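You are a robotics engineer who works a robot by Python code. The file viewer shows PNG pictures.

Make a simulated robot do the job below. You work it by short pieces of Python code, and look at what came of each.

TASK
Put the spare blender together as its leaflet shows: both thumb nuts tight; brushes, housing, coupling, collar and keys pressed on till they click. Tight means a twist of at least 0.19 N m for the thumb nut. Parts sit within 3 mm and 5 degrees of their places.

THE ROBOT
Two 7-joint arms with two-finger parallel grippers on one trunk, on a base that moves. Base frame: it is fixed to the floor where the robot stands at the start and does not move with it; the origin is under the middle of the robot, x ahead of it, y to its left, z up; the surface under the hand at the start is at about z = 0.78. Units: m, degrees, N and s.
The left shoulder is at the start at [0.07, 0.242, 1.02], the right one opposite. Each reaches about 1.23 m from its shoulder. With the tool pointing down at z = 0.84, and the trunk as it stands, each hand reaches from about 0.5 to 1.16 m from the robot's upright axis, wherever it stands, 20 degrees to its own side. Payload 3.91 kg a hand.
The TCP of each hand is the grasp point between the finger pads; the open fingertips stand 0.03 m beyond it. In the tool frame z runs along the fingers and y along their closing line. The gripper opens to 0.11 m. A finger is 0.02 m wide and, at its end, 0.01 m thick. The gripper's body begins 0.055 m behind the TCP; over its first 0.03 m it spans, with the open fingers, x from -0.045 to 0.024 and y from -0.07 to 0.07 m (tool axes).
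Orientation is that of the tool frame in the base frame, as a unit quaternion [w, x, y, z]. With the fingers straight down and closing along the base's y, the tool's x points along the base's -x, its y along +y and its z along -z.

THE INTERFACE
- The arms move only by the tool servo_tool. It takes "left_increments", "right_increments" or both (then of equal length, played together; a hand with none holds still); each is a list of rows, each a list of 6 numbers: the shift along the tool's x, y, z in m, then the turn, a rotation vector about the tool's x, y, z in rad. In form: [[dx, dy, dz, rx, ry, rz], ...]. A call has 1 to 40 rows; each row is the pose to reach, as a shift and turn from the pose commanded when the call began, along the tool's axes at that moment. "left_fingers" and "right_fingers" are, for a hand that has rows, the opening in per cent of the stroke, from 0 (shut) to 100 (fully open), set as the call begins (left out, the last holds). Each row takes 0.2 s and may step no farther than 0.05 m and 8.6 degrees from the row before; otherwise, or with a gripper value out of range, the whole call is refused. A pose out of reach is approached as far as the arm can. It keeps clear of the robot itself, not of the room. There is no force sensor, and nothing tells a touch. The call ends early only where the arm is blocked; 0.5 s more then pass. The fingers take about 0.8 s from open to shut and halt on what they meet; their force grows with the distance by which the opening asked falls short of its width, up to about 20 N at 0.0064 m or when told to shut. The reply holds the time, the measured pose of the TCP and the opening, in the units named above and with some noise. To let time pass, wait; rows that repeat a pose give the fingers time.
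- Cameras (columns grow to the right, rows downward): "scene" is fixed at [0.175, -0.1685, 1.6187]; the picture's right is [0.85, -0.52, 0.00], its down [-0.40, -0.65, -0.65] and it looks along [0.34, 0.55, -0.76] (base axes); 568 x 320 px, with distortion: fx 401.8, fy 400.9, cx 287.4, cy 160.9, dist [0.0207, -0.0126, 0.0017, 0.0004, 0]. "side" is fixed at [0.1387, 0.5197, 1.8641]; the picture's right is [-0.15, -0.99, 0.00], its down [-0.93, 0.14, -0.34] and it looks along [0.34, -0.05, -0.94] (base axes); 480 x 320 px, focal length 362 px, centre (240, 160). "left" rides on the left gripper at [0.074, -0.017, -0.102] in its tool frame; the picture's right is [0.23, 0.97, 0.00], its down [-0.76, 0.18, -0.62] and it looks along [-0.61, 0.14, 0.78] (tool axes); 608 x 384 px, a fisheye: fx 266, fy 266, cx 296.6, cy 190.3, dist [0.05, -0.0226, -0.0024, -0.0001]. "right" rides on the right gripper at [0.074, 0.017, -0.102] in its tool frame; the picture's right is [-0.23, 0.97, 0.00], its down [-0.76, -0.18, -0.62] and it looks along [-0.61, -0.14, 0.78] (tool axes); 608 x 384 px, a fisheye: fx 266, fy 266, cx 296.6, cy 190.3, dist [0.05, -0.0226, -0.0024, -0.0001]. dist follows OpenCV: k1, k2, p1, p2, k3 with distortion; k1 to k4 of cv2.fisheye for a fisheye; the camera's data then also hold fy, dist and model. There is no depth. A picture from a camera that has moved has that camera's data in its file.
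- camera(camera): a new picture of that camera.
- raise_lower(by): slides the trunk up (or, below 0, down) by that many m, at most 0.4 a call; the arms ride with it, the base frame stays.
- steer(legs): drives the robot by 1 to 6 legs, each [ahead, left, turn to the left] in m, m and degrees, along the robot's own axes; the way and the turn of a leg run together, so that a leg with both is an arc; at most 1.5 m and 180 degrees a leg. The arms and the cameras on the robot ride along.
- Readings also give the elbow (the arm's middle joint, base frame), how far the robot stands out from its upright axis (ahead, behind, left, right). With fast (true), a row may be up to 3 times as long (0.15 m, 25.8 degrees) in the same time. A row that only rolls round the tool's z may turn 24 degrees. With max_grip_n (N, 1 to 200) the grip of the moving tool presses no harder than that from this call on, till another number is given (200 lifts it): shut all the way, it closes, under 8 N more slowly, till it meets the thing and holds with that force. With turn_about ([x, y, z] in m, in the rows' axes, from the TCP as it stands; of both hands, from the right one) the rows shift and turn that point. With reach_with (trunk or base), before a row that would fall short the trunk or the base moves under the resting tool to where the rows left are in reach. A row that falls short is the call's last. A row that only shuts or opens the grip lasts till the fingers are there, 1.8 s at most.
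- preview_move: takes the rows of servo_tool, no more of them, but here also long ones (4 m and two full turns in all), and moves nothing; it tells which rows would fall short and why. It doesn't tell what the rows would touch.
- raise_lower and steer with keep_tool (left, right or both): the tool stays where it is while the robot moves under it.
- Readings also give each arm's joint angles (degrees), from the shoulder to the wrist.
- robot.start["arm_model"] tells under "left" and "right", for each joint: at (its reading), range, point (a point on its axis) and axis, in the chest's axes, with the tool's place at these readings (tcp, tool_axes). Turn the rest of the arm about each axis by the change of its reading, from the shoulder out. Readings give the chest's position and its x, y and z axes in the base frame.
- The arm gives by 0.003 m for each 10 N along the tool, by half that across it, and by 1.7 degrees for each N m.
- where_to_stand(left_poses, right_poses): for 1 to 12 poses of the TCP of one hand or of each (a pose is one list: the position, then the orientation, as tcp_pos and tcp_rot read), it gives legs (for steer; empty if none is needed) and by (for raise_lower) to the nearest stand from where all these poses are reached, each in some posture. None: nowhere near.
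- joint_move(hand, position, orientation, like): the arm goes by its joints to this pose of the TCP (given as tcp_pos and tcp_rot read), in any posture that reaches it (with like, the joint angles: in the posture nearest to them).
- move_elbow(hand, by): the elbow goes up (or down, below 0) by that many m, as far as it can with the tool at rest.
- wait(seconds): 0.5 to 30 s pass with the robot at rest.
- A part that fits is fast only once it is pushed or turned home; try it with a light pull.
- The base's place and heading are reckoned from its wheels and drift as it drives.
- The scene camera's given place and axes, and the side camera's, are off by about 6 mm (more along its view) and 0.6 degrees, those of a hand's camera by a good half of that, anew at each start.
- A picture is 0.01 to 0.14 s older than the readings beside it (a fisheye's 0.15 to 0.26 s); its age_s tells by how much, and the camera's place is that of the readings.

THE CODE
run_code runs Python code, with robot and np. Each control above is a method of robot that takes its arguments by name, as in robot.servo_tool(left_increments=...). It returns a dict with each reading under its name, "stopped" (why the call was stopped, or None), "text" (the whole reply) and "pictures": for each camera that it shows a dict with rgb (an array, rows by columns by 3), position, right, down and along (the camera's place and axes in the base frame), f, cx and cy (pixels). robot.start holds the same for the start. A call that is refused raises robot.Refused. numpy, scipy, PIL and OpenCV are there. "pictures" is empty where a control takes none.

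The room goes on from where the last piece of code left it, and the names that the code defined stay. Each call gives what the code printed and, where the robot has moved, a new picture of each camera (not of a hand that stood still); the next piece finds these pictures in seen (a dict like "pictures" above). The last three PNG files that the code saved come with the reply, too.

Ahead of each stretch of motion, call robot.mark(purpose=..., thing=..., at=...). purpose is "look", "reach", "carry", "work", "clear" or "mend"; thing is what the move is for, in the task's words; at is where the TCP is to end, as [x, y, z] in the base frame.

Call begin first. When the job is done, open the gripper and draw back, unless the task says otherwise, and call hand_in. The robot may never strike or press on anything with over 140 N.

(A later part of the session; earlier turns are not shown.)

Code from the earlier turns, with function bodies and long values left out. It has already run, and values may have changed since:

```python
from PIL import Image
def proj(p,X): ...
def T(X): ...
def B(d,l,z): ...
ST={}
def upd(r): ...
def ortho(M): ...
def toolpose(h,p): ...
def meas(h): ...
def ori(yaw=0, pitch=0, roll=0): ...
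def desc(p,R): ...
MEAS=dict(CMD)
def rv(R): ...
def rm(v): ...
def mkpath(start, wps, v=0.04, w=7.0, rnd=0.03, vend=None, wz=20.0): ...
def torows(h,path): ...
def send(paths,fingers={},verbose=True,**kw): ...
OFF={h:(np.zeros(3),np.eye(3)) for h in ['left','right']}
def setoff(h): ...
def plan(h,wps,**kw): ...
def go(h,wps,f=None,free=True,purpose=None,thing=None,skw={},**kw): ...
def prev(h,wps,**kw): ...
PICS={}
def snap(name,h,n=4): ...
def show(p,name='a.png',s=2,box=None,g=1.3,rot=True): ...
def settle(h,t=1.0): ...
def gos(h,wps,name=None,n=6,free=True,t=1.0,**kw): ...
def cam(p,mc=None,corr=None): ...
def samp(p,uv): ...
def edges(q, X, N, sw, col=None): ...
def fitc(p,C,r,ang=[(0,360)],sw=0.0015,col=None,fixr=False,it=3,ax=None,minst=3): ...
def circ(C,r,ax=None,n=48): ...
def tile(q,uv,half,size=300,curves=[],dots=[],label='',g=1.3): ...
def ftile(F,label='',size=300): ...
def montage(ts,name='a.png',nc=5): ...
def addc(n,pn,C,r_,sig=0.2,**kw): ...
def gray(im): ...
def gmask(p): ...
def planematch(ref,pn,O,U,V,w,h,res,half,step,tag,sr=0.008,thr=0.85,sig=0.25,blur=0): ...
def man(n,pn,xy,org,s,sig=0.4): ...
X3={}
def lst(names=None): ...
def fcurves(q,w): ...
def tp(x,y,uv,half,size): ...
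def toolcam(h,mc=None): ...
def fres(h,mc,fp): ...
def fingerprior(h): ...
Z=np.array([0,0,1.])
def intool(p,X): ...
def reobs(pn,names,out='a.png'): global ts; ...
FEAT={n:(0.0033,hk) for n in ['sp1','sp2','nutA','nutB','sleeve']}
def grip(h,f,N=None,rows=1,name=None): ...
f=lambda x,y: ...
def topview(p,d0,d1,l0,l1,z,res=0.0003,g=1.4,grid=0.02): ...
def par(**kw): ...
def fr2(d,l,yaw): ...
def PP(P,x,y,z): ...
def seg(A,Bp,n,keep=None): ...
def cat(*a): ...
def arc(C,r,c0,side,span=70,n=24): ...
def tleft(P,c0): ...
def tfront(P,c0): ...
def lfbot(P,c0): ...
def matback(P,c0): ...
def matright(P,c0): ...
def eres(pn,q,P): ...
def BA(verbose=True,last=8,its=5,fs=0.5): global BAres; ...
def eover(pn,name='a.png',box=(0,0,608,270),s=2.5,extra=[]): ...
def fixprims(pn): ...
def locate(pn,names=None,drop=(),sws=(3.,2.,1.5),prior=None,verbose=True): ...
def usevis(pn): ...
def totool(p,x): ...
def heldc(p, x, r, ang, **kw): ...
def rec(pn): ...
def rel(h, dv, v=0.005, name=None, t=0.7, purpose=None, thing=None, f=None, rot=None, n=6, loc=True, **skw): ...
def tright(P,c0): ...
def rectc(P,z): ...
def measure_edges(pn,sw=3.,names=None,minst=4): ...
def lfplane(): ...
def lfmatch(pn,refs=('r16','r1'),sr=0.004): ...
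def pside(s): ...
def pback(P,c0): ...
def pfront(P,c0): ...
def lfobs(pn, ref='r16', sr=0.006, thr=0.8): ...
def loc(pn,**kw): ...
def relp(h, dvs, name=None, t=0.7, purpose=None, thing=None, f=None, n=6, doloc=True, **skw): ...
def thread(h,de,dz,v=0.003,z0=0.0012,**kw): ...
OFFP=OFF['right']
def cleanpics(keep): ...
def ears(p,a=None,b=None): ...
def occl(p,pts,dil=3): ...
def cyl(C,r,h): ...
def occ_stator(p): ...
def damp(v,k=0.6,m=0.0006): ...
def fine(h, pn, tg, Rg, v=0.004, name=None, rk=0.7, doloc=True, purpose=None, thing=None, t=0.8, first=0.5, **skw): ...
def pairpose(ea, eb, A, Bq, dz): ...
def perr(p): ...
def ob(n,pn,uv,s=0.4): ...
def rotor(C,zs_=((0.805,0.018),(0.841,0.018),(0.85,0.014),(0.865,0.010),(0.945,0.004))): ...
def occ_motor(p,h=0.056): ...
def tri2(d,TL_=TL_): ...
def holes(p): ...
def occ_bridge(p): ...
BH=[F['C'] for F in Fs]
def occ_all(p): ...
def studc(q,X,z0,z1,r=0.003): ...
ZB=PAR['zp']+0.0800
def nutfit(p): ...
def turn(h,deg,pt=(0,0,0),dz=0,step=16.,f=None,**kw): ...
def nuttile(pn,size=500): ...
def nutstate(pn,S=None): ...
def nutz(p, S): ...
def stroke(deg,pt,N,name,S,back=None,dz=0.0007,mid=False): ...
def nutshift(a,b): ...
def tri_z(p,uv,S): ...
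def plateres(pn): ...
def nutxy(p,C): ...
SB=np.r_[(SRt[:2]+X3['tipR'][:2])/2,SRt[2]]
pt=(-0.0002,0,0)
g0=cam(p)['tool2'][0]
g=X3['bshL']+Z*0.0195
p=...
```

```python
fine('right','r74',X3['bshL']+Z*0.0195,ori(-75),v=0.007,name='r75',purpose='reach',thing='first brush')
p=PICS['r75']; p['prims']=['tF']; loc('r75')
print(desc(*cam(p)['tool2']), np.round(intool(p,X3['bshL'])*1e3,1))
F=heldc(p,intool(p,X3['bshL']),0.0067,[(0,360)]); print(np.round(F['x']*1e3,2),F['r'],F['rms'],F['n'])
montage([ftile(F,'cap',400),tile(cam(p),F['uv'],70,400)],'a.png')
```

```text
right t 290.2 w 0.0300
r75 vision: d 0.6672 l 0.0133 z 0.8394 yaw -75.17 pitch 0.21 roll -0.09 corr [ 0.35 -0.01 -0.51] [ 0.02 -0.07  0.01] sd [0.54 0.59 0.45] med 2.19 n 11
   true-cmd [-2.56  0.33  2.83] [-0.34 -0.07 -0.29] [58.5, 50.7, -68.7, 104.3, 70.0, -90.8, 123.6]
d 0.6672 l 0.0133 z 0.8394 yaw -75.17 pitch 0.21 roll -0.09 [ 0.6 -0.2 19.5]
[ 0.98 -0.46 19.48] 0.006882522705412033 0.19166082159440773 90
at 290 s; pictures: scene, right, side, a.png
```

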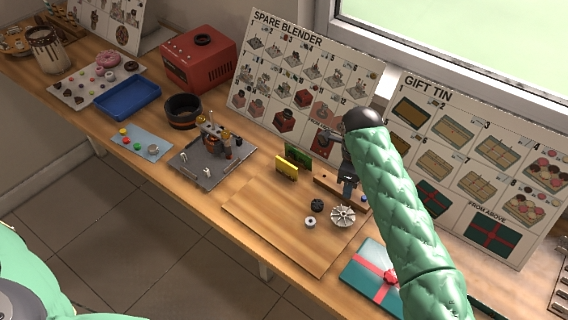

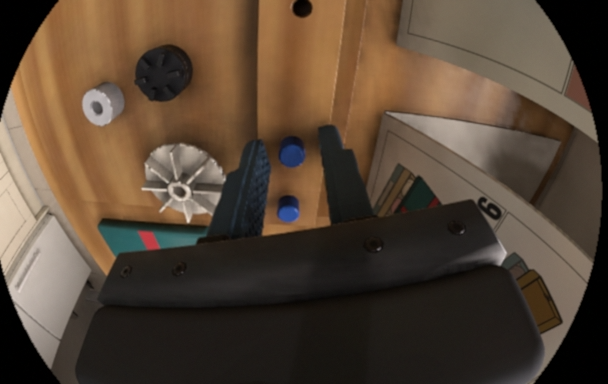

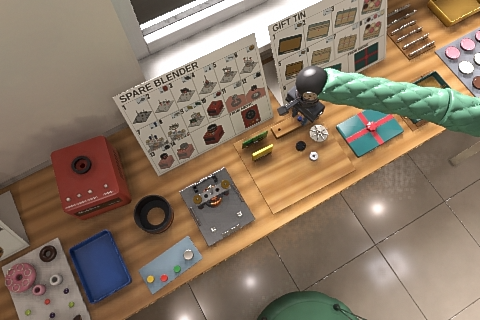

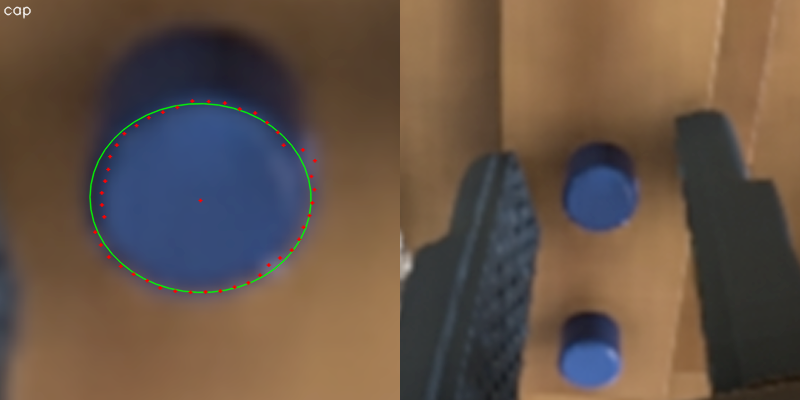

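```python
robot.mark(purpose='reach',thing='first brush',at=[round(float(x),4) for x in MEAS['right'][0]])
grip('right',0,200,name='r76')
p=relp('right',[(0,0,0.003),(0,0,0.009),(0,0,0.017),(0,0,0.027),(0,0,0.038),(0,0,0.046)],name='r77',doloc=False,purpose='carry',thing='first brush')
ts=[]
for pn in ['r76','r77']:
    q=cam(PICS[pn]); ts.append(tile(q,proj(q,totool(PICS[pn],[0,0,0.03])),45,600))
montage(ts,'a.png')
```

```text
right t 291.4 w 0.0131 d 0.6677 l 0.0149 z 0.8407 yaw -74.54 pitch 0.28 roll -0.18
right t 293.8 d 0.6661 l 0.0151 z 0.8862 yaw -74.72 pitch 0.24 roll -0.10 w 0.0131 off [-3.6  2.1  3.7]
at 294 s; pictures: scene, right, side, a.png
```

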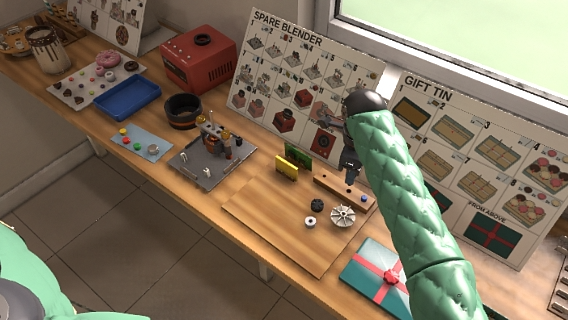

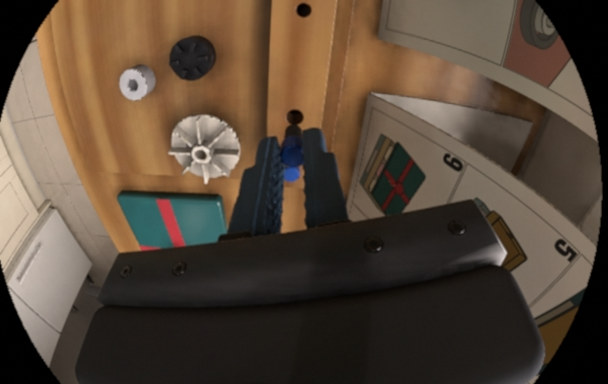

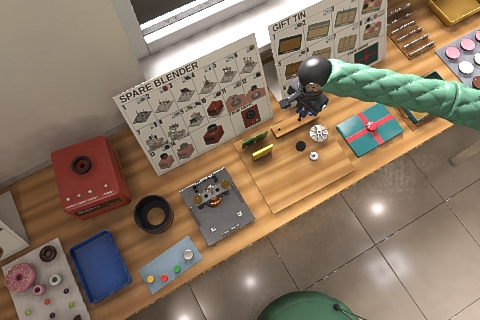

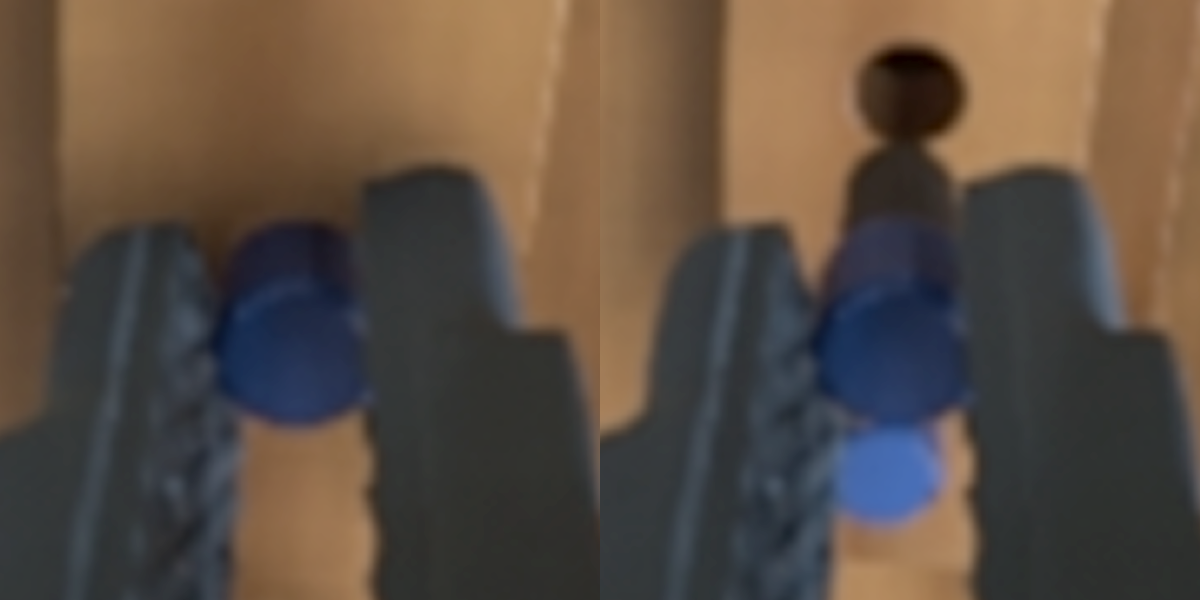

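```python
p=PICS['r77']; q=cam(p); t,R=q['tool2']
ts=[]
Fc=heldc(p,[0.0005,0,0.0195],0.007,[(-50,50),(130,230)],sw=0.0012,fixr=True); print('cap',np.round(Fc['x']*1e3,2),Fc['r'],Fc['rms'],Fc['n']); ts.append(ftile(Fc,'cap'))
for z in [0.031,0.0335]:
    F=heldc(p,[0.0005,0,z],0.007,[(-50,50)],sw=0.002,fixr=True); print('capbot',z,np.round(F['x']*1e3,2),F['r'],F['rms'],F['n']); ts.append(ftile(F,'cb'))
for z in [0.048,0.052,0.056]:
    F=heldc(p,[0.0005,0,z],0.0055,[(-90,90)],sw=0.002); print('stub',z,np.round(F['x']*1e3,2),F['r'],F['rms'],F['n']); ts.append(ftile(F,'st'))
montage(ts,'a.png',3)
Image.fromarray(tile(q,proj(q,totool(p,[0,0,0.04])),30,900,g=2.0)).save('b.png')
```

```text
cap [ 0.63  0.89 19.5 ] 0.007 0.1458789724256785 47
capbot 0.031 [ 0.63  0.38 31.  ] 0.007 0.14127045000198074 24
capbot 0.0335 [-0.57 -0.06 33.5 ] 0.007 0.14892949305999897 25
stub 0.048 [ 1.24 -0.   48.  ] 0.0050981241411566895 0.03617589437537785 39
stub 0.052 [-0.65 -0.5  52.  ] 0.005233287449011027 0.03771037795643941 39
stub 0.056 [-1.85 -0.8  56.  ] 0.004896890462477926 0.08294441546374993 37
at 294 s; pictures: a.png, b.png
```

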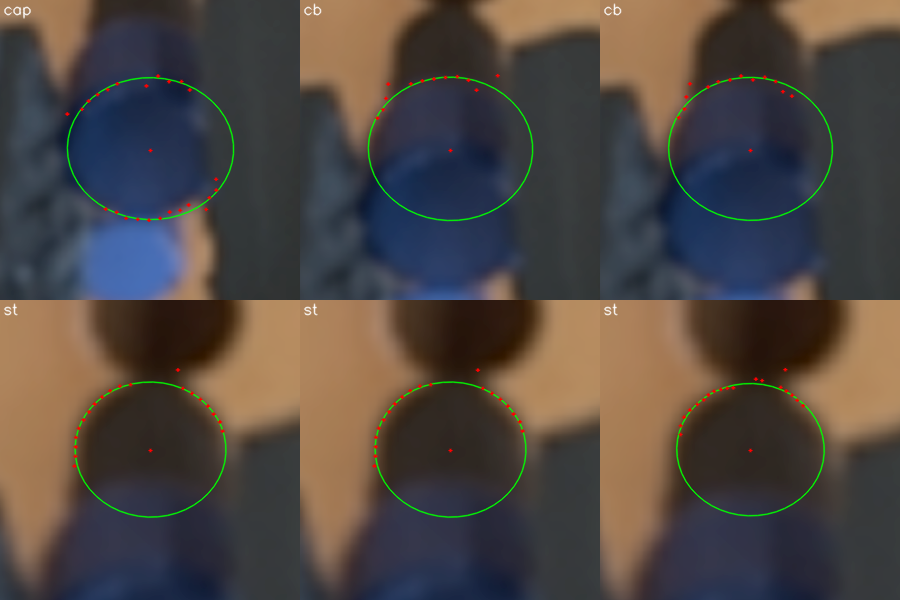

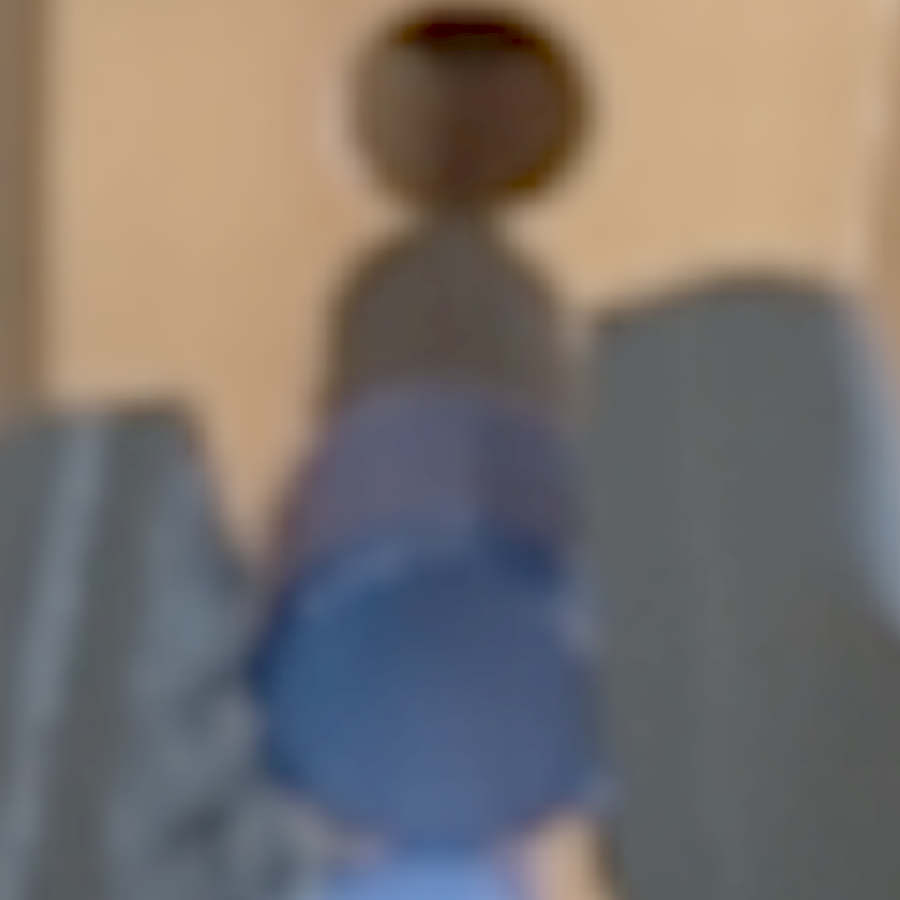

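```python
print([np.round(T(b),4) for b in BH], ZB)
HL=max(BH,key=lambda b:T(b)[1]).copy(); HR=min(BH,key=lambda b:T(b)[1]).copy()
OFF['right']=(B(-0.003,0.0013,0.0023),OFFP[1] if isinstance(OFFP,tuple) else OFF['right'][1])
Rg=ori(-75); hl=T(HL)
wps=[(B(0.645,0.07,0.96),Rg),(B(0.585,0.31,1.002),Rg),(B(hl[0],hl[1]+0.001,1.002),Rg,0.03),(B(hl[0],hl[1]+0.0003,ZB+0.0495+0.012),Rg,0.016)]
print(prev('right',wps))
```

```text
[array([0.5759, 0.3341, 0.873 ]), array([0.5756, 0.3607, 0.873 ]), array([0.5755, 0.3785, 0.873 ]), array([0.5757, 0.3966, 0.8729]), array([0.5753, 0.4221, 0.8729])] 0.8731716957099185
every row is in reach
at 294 s; pictures: scene, side
```

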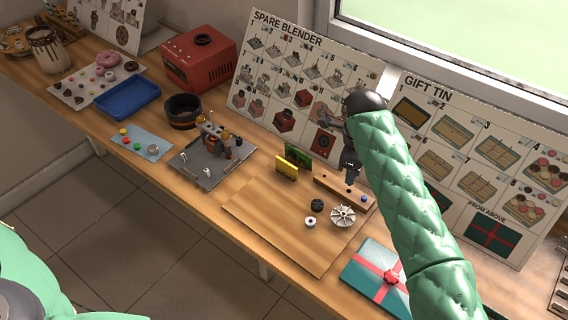

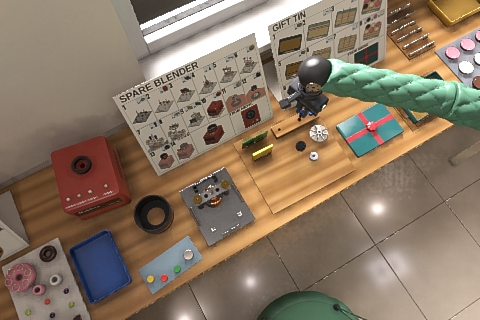

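```python
HL=BH[3].copy(); HR=BH[1].copy(); hl=T(HL)
wps=[(B(0.645,0.07,0.96),Rg),(B(0.585,0.31,1.002),Rg),(B(hl[0],hl[1]+0.001,1.002),Rg,0.03),(B(hl[0],hl[1]+0.0003,ZB+0.0495+0.012),Rg,0.016)]
tx=prev('right',wps); print(tx)
if 'every row' in tx:
    p=gos('right',wps,'r78',purpose='carry',thing='first brush')
    occ_all(p); loc('r78'); eover('r78','a.png',box=(100,0,500,260),s=3,extra=[circ(HL,0.006)])
```

```text
every row is in reach
right t 298.6 d 0.5753 l 0.3984 z 0.9350 yaw -75.14 pitch -0.19 roll 0.05 w 0.0131 | err mm [-0.43  1.48  0.37] deg [ 0.2  -0.   -0.14] off [-3.4  2.8  2.7] q [ 72  20 -80 108  75 -98 160]
r78 vision: d 0.5761 l 0.3971 z 0.9358 yaw -75.17 pitch -0.10 roll 0.00 corr [ 0.79 -1.32  0.76] [-0.1   0.03 -0.03] sd [0.21 0.18 0.14] med 0.12 n 134
   true-cmd [-2.64  1.46  3.43] [-0.27 -0.25 -0.06] [72.3, 20.1, -79.9, 108.3, 75.1, -98.1, 159.5]
at 299 s; pictures: scene, right, side, a.png
```

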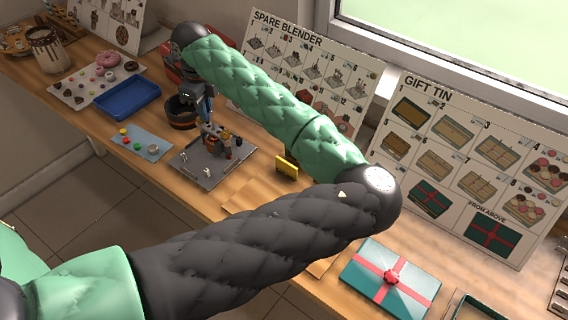

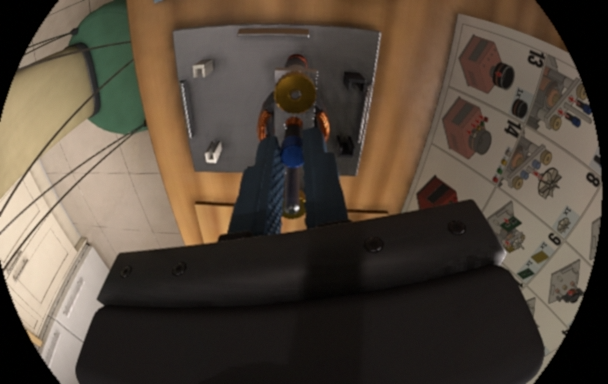

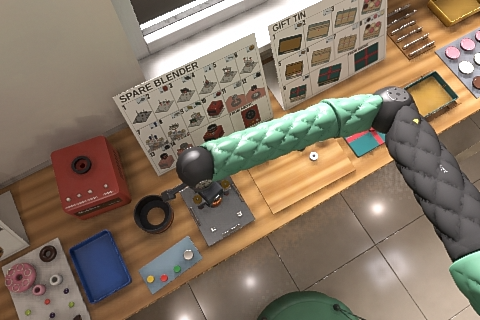

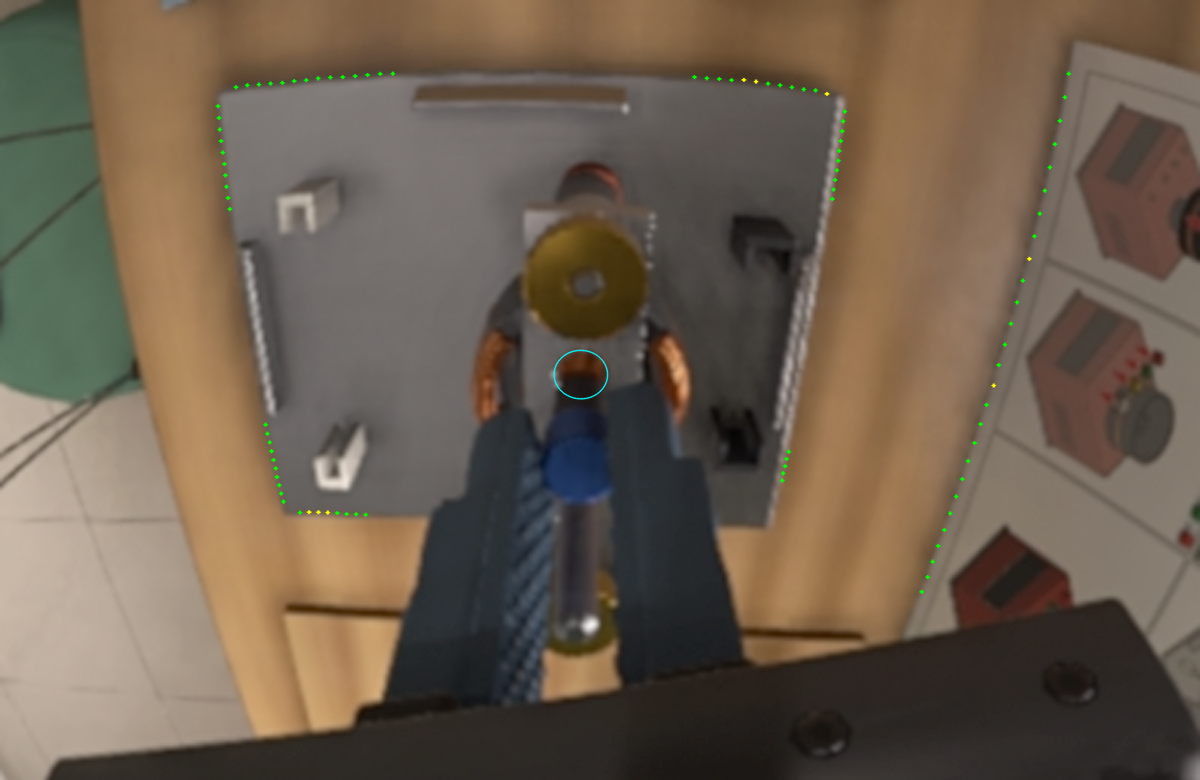

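```python
p=PICS['r78']; q=cam(p)
xh=intool(p,HL); print('model hole',np.round(xh*1e3,2))
F=heldc(p,xh,0.006,[(-95,95)],sw=0.0012,fixr=True); print('hole',np.round(F['x']*1e3,2),F['r'],F['rms'],F['n'],np.round(T(F['C']),4))
F2=heldc(p,xh,0.006,[(-95,95)],sw=0.0012); print('hole',np.round(F2['x']*1e3,2),F2['r'],F2['rms'],F2['n'])
t,R=q['tool2']; SB=np.array([0.0005,-0.0001,0.0495])
stub=circ(totool(p,SB),0.0052,(R[:,0],R[:,1]))
montage([ftile(F,'hole',500),tile(q,F['uv'],22,500,[stub],g=1.8),tile(q,F['uv'],22,500,g=1.8)],'a.png')
```

```text
model hole [-0.46 -0.47 62.85]
hole [-0.6  -0.2  62.85] 0.006 0.10093963809127815 48 [0.576  0.3966 0.8729]
hole [-1.000e-02 -2.500e-01  6.285e+01] 0.005527816028887842 0.07190156005965369 48
at 299 s; pictures: a.png
```

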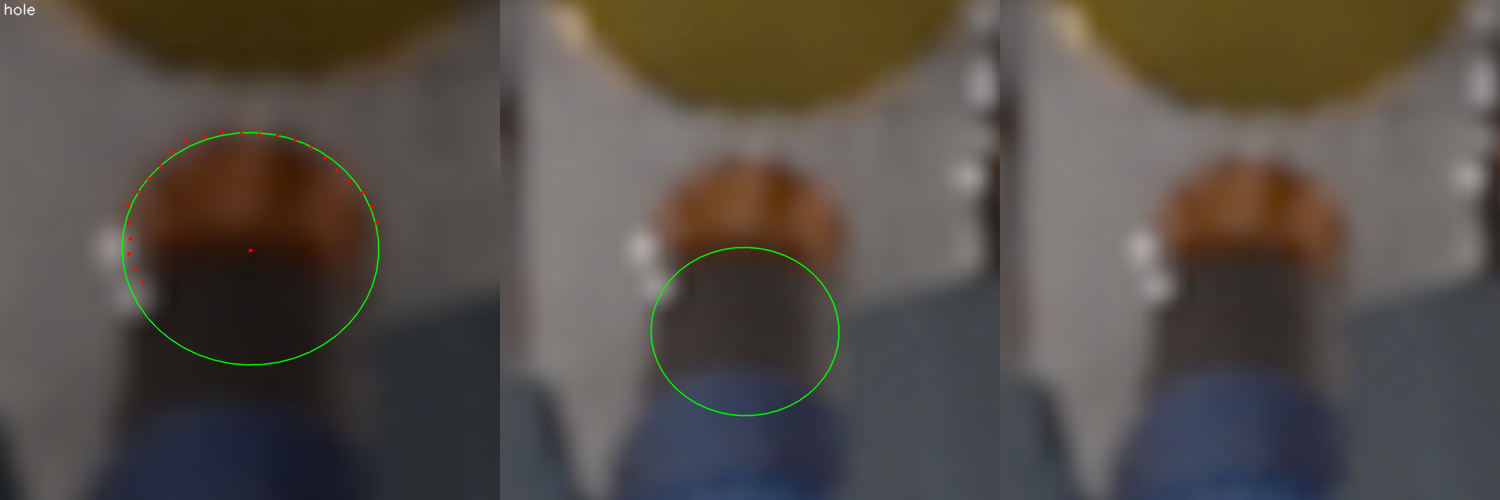

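```python
hx=np.array([-0.0004,-0.0003,0.06285]); t,R=cam(PICS['r78'])['tool2']
tg=t+R@(hx-SB)+Z*0.002
p=fine('right','r78',tg,R,v=0.004,name='r79',purpose='carry',thing='first brush')
occ_all(p); loc('r79'); q=cam(p); t,R=q['tool2']
xh=intool(p,HL); print('model hole',np.round(xh*1e3,2))
stub=circ(totool(p,SB),0.0052,(R[:,0],R[:,1]))
montage([tile(q,proj(q,HL),22,600,[stub,circ(HL,0.006)],g=1.8),tile(q,proj(q,HL),22,600,g=1.8)],'a.png')
```

```text
right t 300.6 w 0.0131
r79 vision: d 0.5759 l 0.3954 z 0.9238 yaw -75.14 pitch -0.17 roll -0.02 corr [ 0.06  0.3  -0.23] [-0.01  0.04  0.  ] sd [0.19 0.18 0.14] med 0.12 n 131
   true-cmd [-2.86  0.33  2.73] [-0.21 -0.21 -0.04] [71.6, 20.3, -80.3, 108.2, 74.2, -97.6, 159.2]
model hole [ 1.06  0.17 50.81]
at 301 s; pictures: scene, right, side, a.png
```

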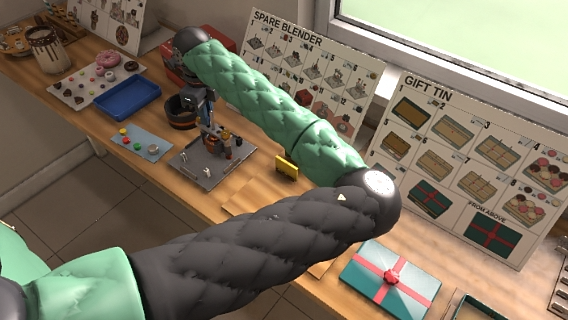

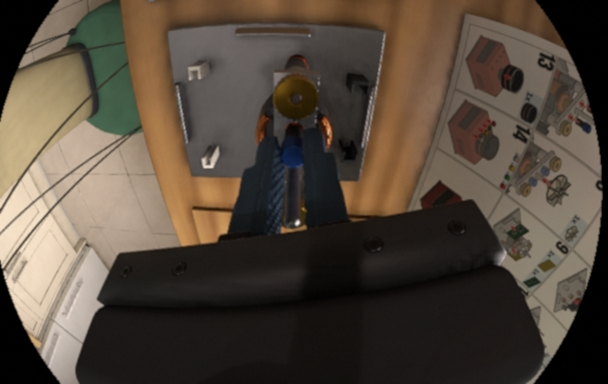

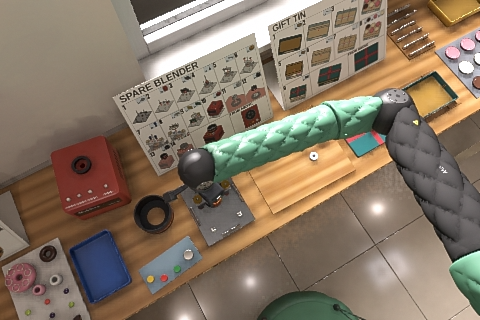

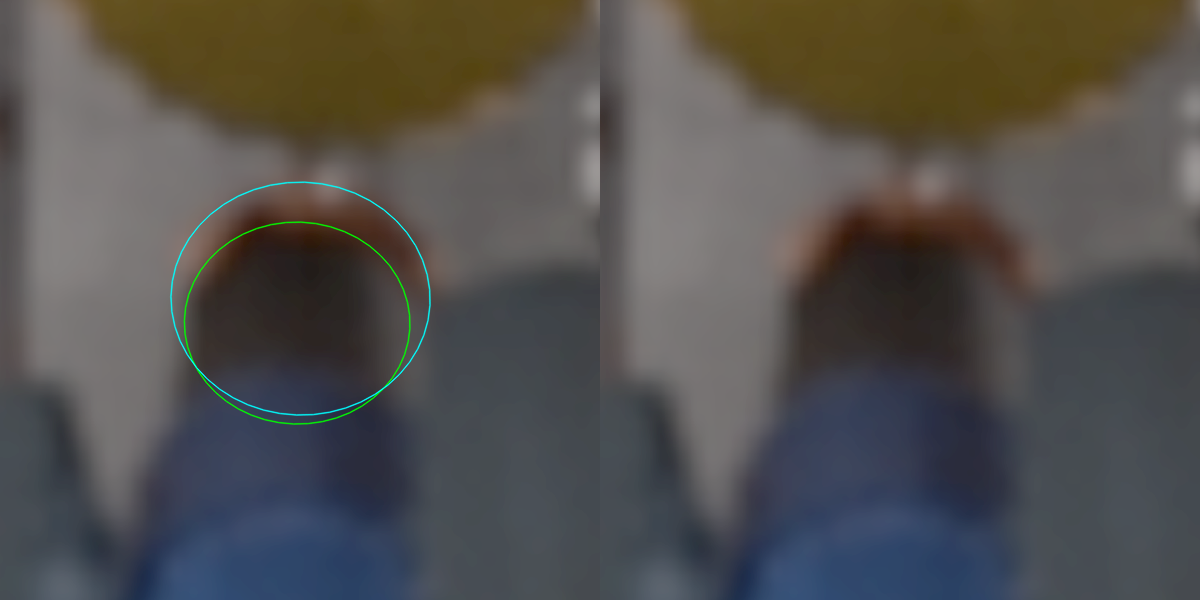

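```python
p=thread('right',(0.0001,0.0004),0.013,v=0.003,name='r80',doloc=False,purpose='carry',thing='first brush')
occ_all(p); loc('r80'); q=cam(p); t,R=q['tool2']
print('model hole',np.round(intool(p,HL)*1e3,2))
Fc=heldc(p,[0.0005,0,0.0195],0.007,[(-50,50),(130,230)],sw=0.0012,fixr=True); print('cap',np.round(Fc['x']*1e3,2))
montage([tile(cam(PICS['r79']),proj(q,totool(p,[0,0,0.03])),35,600,g=1.8),tile(q,proj(q,totool(p,[0,0,0.03])),35,600,g=1.8)],'a.png')
```

```text
right t 302.7 d 0.5753 l 0.3953 z 0.9104 yaw -75.11 pitch -0.22 roll -0.07 w 0.0131 off [-3.5 -0.2  2.4]
r80 vision: d 0.5760 l 0.3964 z 0.9108 yaw -75.14 pitch -0.24 roll -0.01 corr [0.72 1.07 0.33] [ 0.03 -0.06 -0.03] sd [0.17 0.16 0.13] med 0.11 n 129
   true-cmd [-2.8   0.92  2.74] [-0.13 -0.21 -0.03] [71.2, 20.3, -81.4, 107.8, 73.5, -96.4, 159.1]
model hole [ 0.13 -0.24 37.82]
cap [ 0.31  0.44 19.5 ]
at 303 s; pictures: scene, right, side, a.png
```

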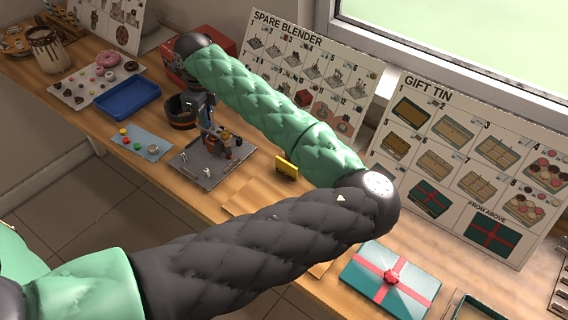

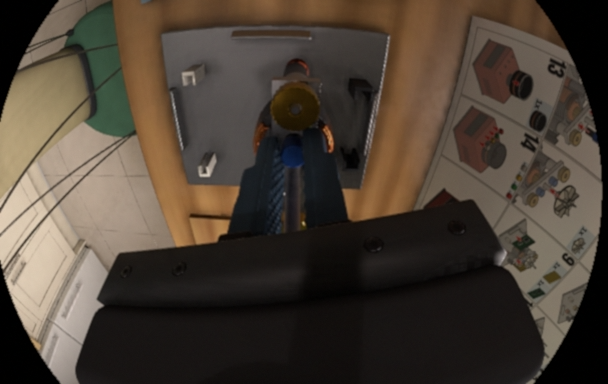

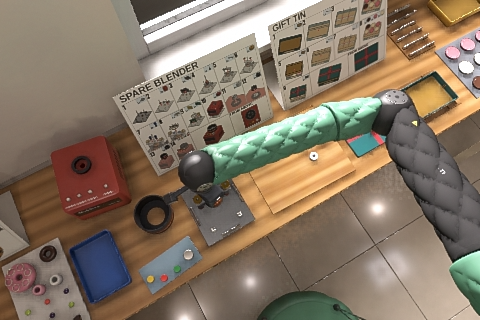

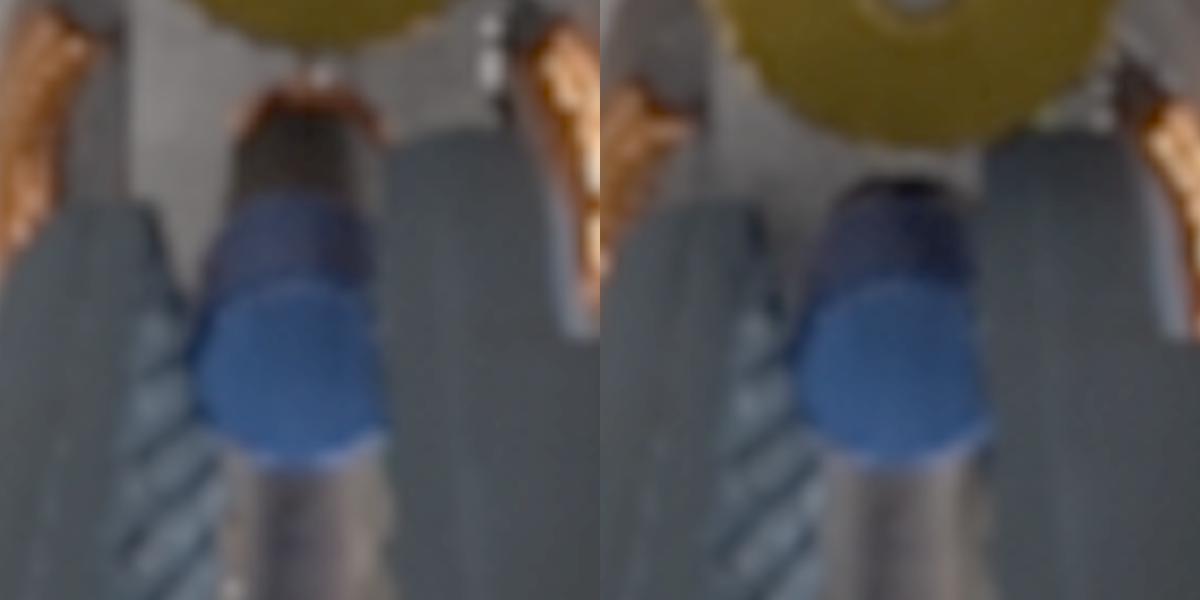

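```python
def capfit(p,z=0.0195,r=0.007,x=0.0005):
    return heldc(p,[x,0,z],r,[(-50,50),(130,230)],sw=0.0012,fixr=True)
p=relp('right',[(0,0,-z) for z in (0.002,0.004,0.006,0.008,0.010,0.012)],name='r81',doloc=False,purpose='work',thing='first brush')
occ_all(p); loc('r81'); q=cam(p); t,R=q['tool2']
print('model hole',np.round(intool(p,HL)*1e3,2))
print('cap',np.round(capfit(p)['x']*1e3,2))
montage([tile(cam(PICS['r80']),proj(q,totool(p,[0,0,0.03])),35,600,g=1.8),tile(q,proj(q,totool(p,[0,0,0.03])),35,600,g=1.8)],'a.png')
```

```text
right t 304.8 d 0.5767 l 0.3965 z 0.9042 yaw -75.07 pitch -0.23 roll 0.15 w 0.0131 off [-2.2  1.   8.1]
r81 vision: d 0.5763 l 0.3963 z 0.9051 yaw -75.14 pitch -0.19 roll 0.15 corr [-0.42 -0.23  0.9 ] [-0.03 -0.01 -0.07] sd [0.17 0.15 0.12] med 0.12 n 127
   true-cmd [-2.58  0.76  9.04] [-0.14 -0.38 -0.04] [70.8, 20.3, -81.6, 107.5, 72.9, -96.1, 158.8]
model hole [ 0.4  -0.51 32.12]
cap [ 0.26  0.53 19.5 ]
at 305 s; pictures: scene, right, side, a.png
```

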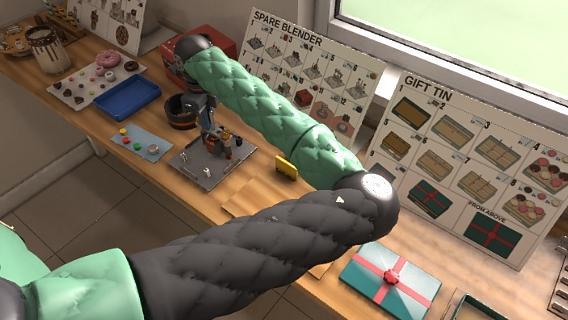

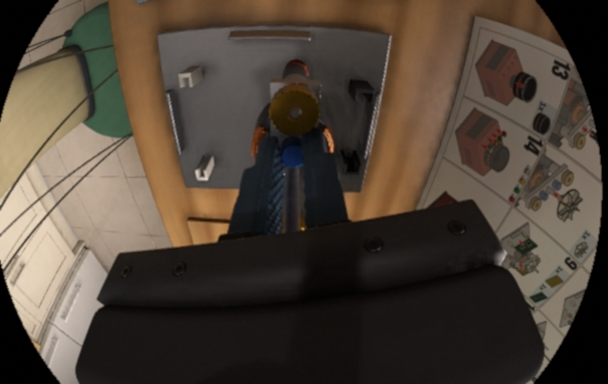

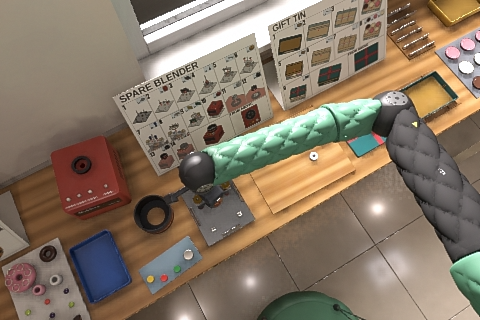

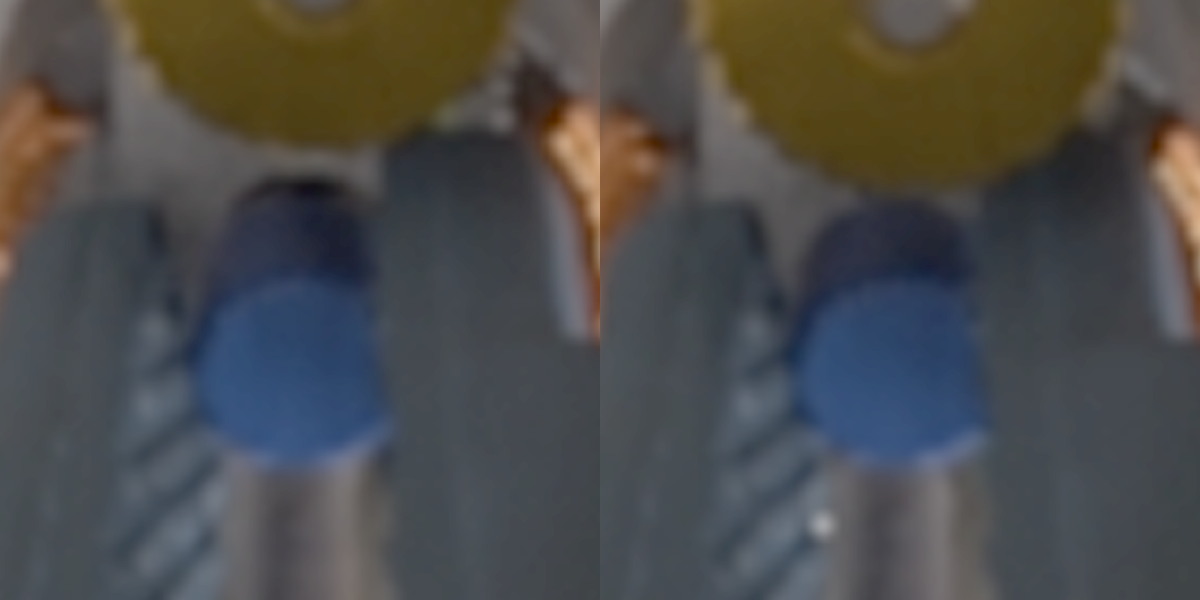

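```python
p=relp('right',[(0,0,z) for z in (0.003,0.0058,0.0075)],name='r82',doloc=False,purpose='work',thing='first brush')
occ_all(p); loc('r82'); q=cam(p); t,R=q['tool2']
print('model hole',np.round(intool(p,HL)*1e3,2))
print('cap',np.round(capfit(p)['x']*1e3,2))
montage([tile(cam(PICS['r81']),proj(q,totool(p,[0,0,0.03])),35,600,g=1.8),tile(q,proj(q,totool(p,[0,0,0.03])),35,600,g=1.8)],'a.png')
```

```text
right t 306.3 d 0.5753 l 0.3963 z 0.9050 yaw -75.04 pitch -0.42 roll 0.19 w 0.0131 off [-3.5  0.8  1.5]
r82 vision: d 0.5762 l 0.3962 z 0.9051 yaw -75.14 pitch -0.39 roll 0.20 corr [ 0.86 -0.1   0.12] [-0.02 -0.02 -0.09] sd [0.17 0.15 0.12] med 0.13 n 127
   true-cmd [-2.66  0.7   1.61] [ 0.06 -0.37 -0.03] [70.8, 20.5, -81.4, 107.9, 72.9, -96.1, 158.9]
model hole [ 0.32 -0.45 32.18]
cap [ 0.24  0.69 19.5 ]
at 306 s; pictures: scene, side, a.png
```

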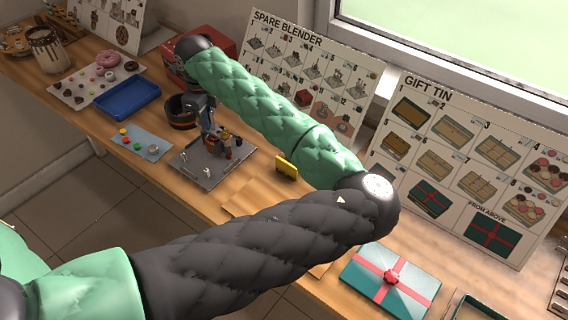

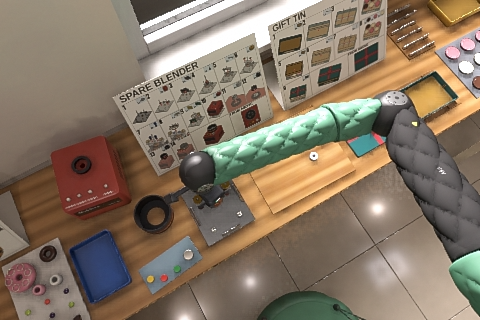

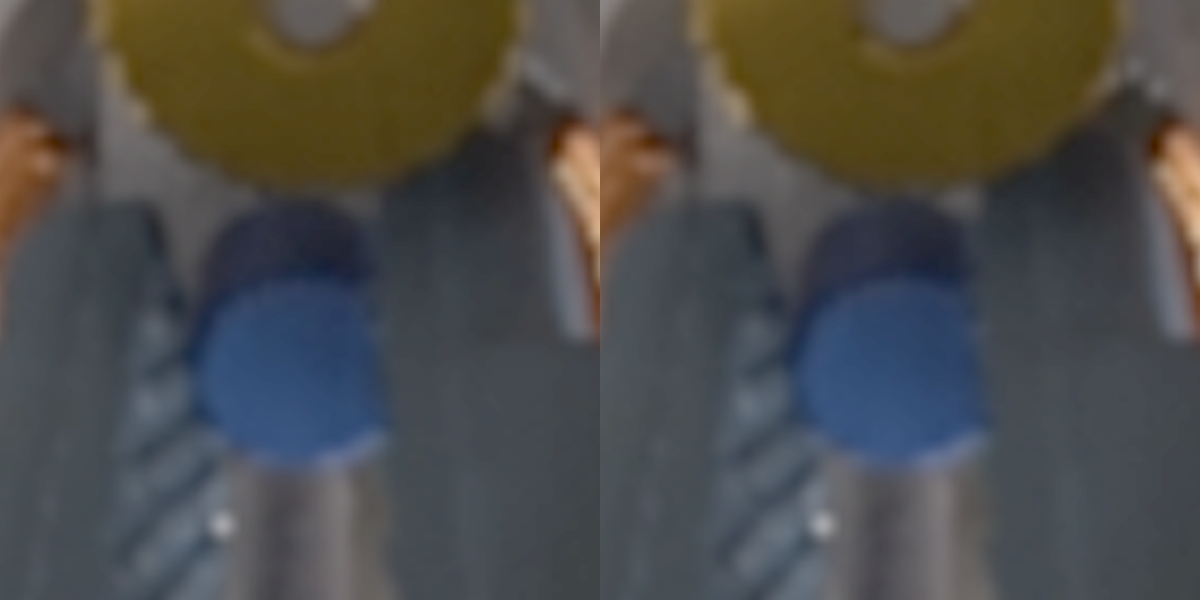

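```python
p=relp('right',[(0,0,0.0013)],name='r83',doloc=False,purpose='work',thing='first brush')
occ_all(p); loc('r83'); q=cam(p); t,R=q['tool2']
print('model hole',np.round(intool(p,HL)*1e3,2))
print('cap',np.round(capfit(p)['x']*1e3,2))
# plan of the way to the second brush
print(np.round(T(X3['bshR']),4))
for yw in (75,90,105):
    wps=[(MEAS['right'][0]+Z*0.075,ori(-75),0.03),(B(0.62,0.2,1.0),ori(0)),(B(0.6656,-0.029,0.92),ori(yw)),(B(0.6656,-0.029,0.86),ori(yw))]
    print(yw,len(plan('right',wps)),prev('right',wps))
```

```text
right t 307.7 d 0.5754 l 0.3958 z 0.9071 yaw -75.18 pitch -0.37 roll 0.03 w 0.0131 off [-3.4  0.3  2.3]
r83 vision: d 0.5759 l 0.3953 z 0.9076 yaw -75.15 pitch -0.30 roll 0.04 corr [ 0.45 -0.49  0.46] [-0.07 -0.03  0.02] sd [0.17 0.15 0.12] med 0.11 n 128
   true-cmd [-2.99 -0.17  2.75] [-0.07 -0.24 -0.05] [70.9, 20.5, -81.3, 107.9, 73.1, -96.4, 158.9]
model hole [ 1.11  0.19 34.63]
cap [ 0.32  0.38 19.5 ]
[ 0.6657 -0.0289  0.82  ]
75 27 every row is in reach
90 30 every row is in reach
105 32 right hand would fall short: row 31, 32 (row 31: joint 6, 7 at its end (1 is at the shoulder); short by 0.01 m and 115.0 degrees; another posture of the arm reaches the last pose; with reach_with the robot looks for a place from which the rows are in reach)
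at 308 s; pictures: scene, side
```

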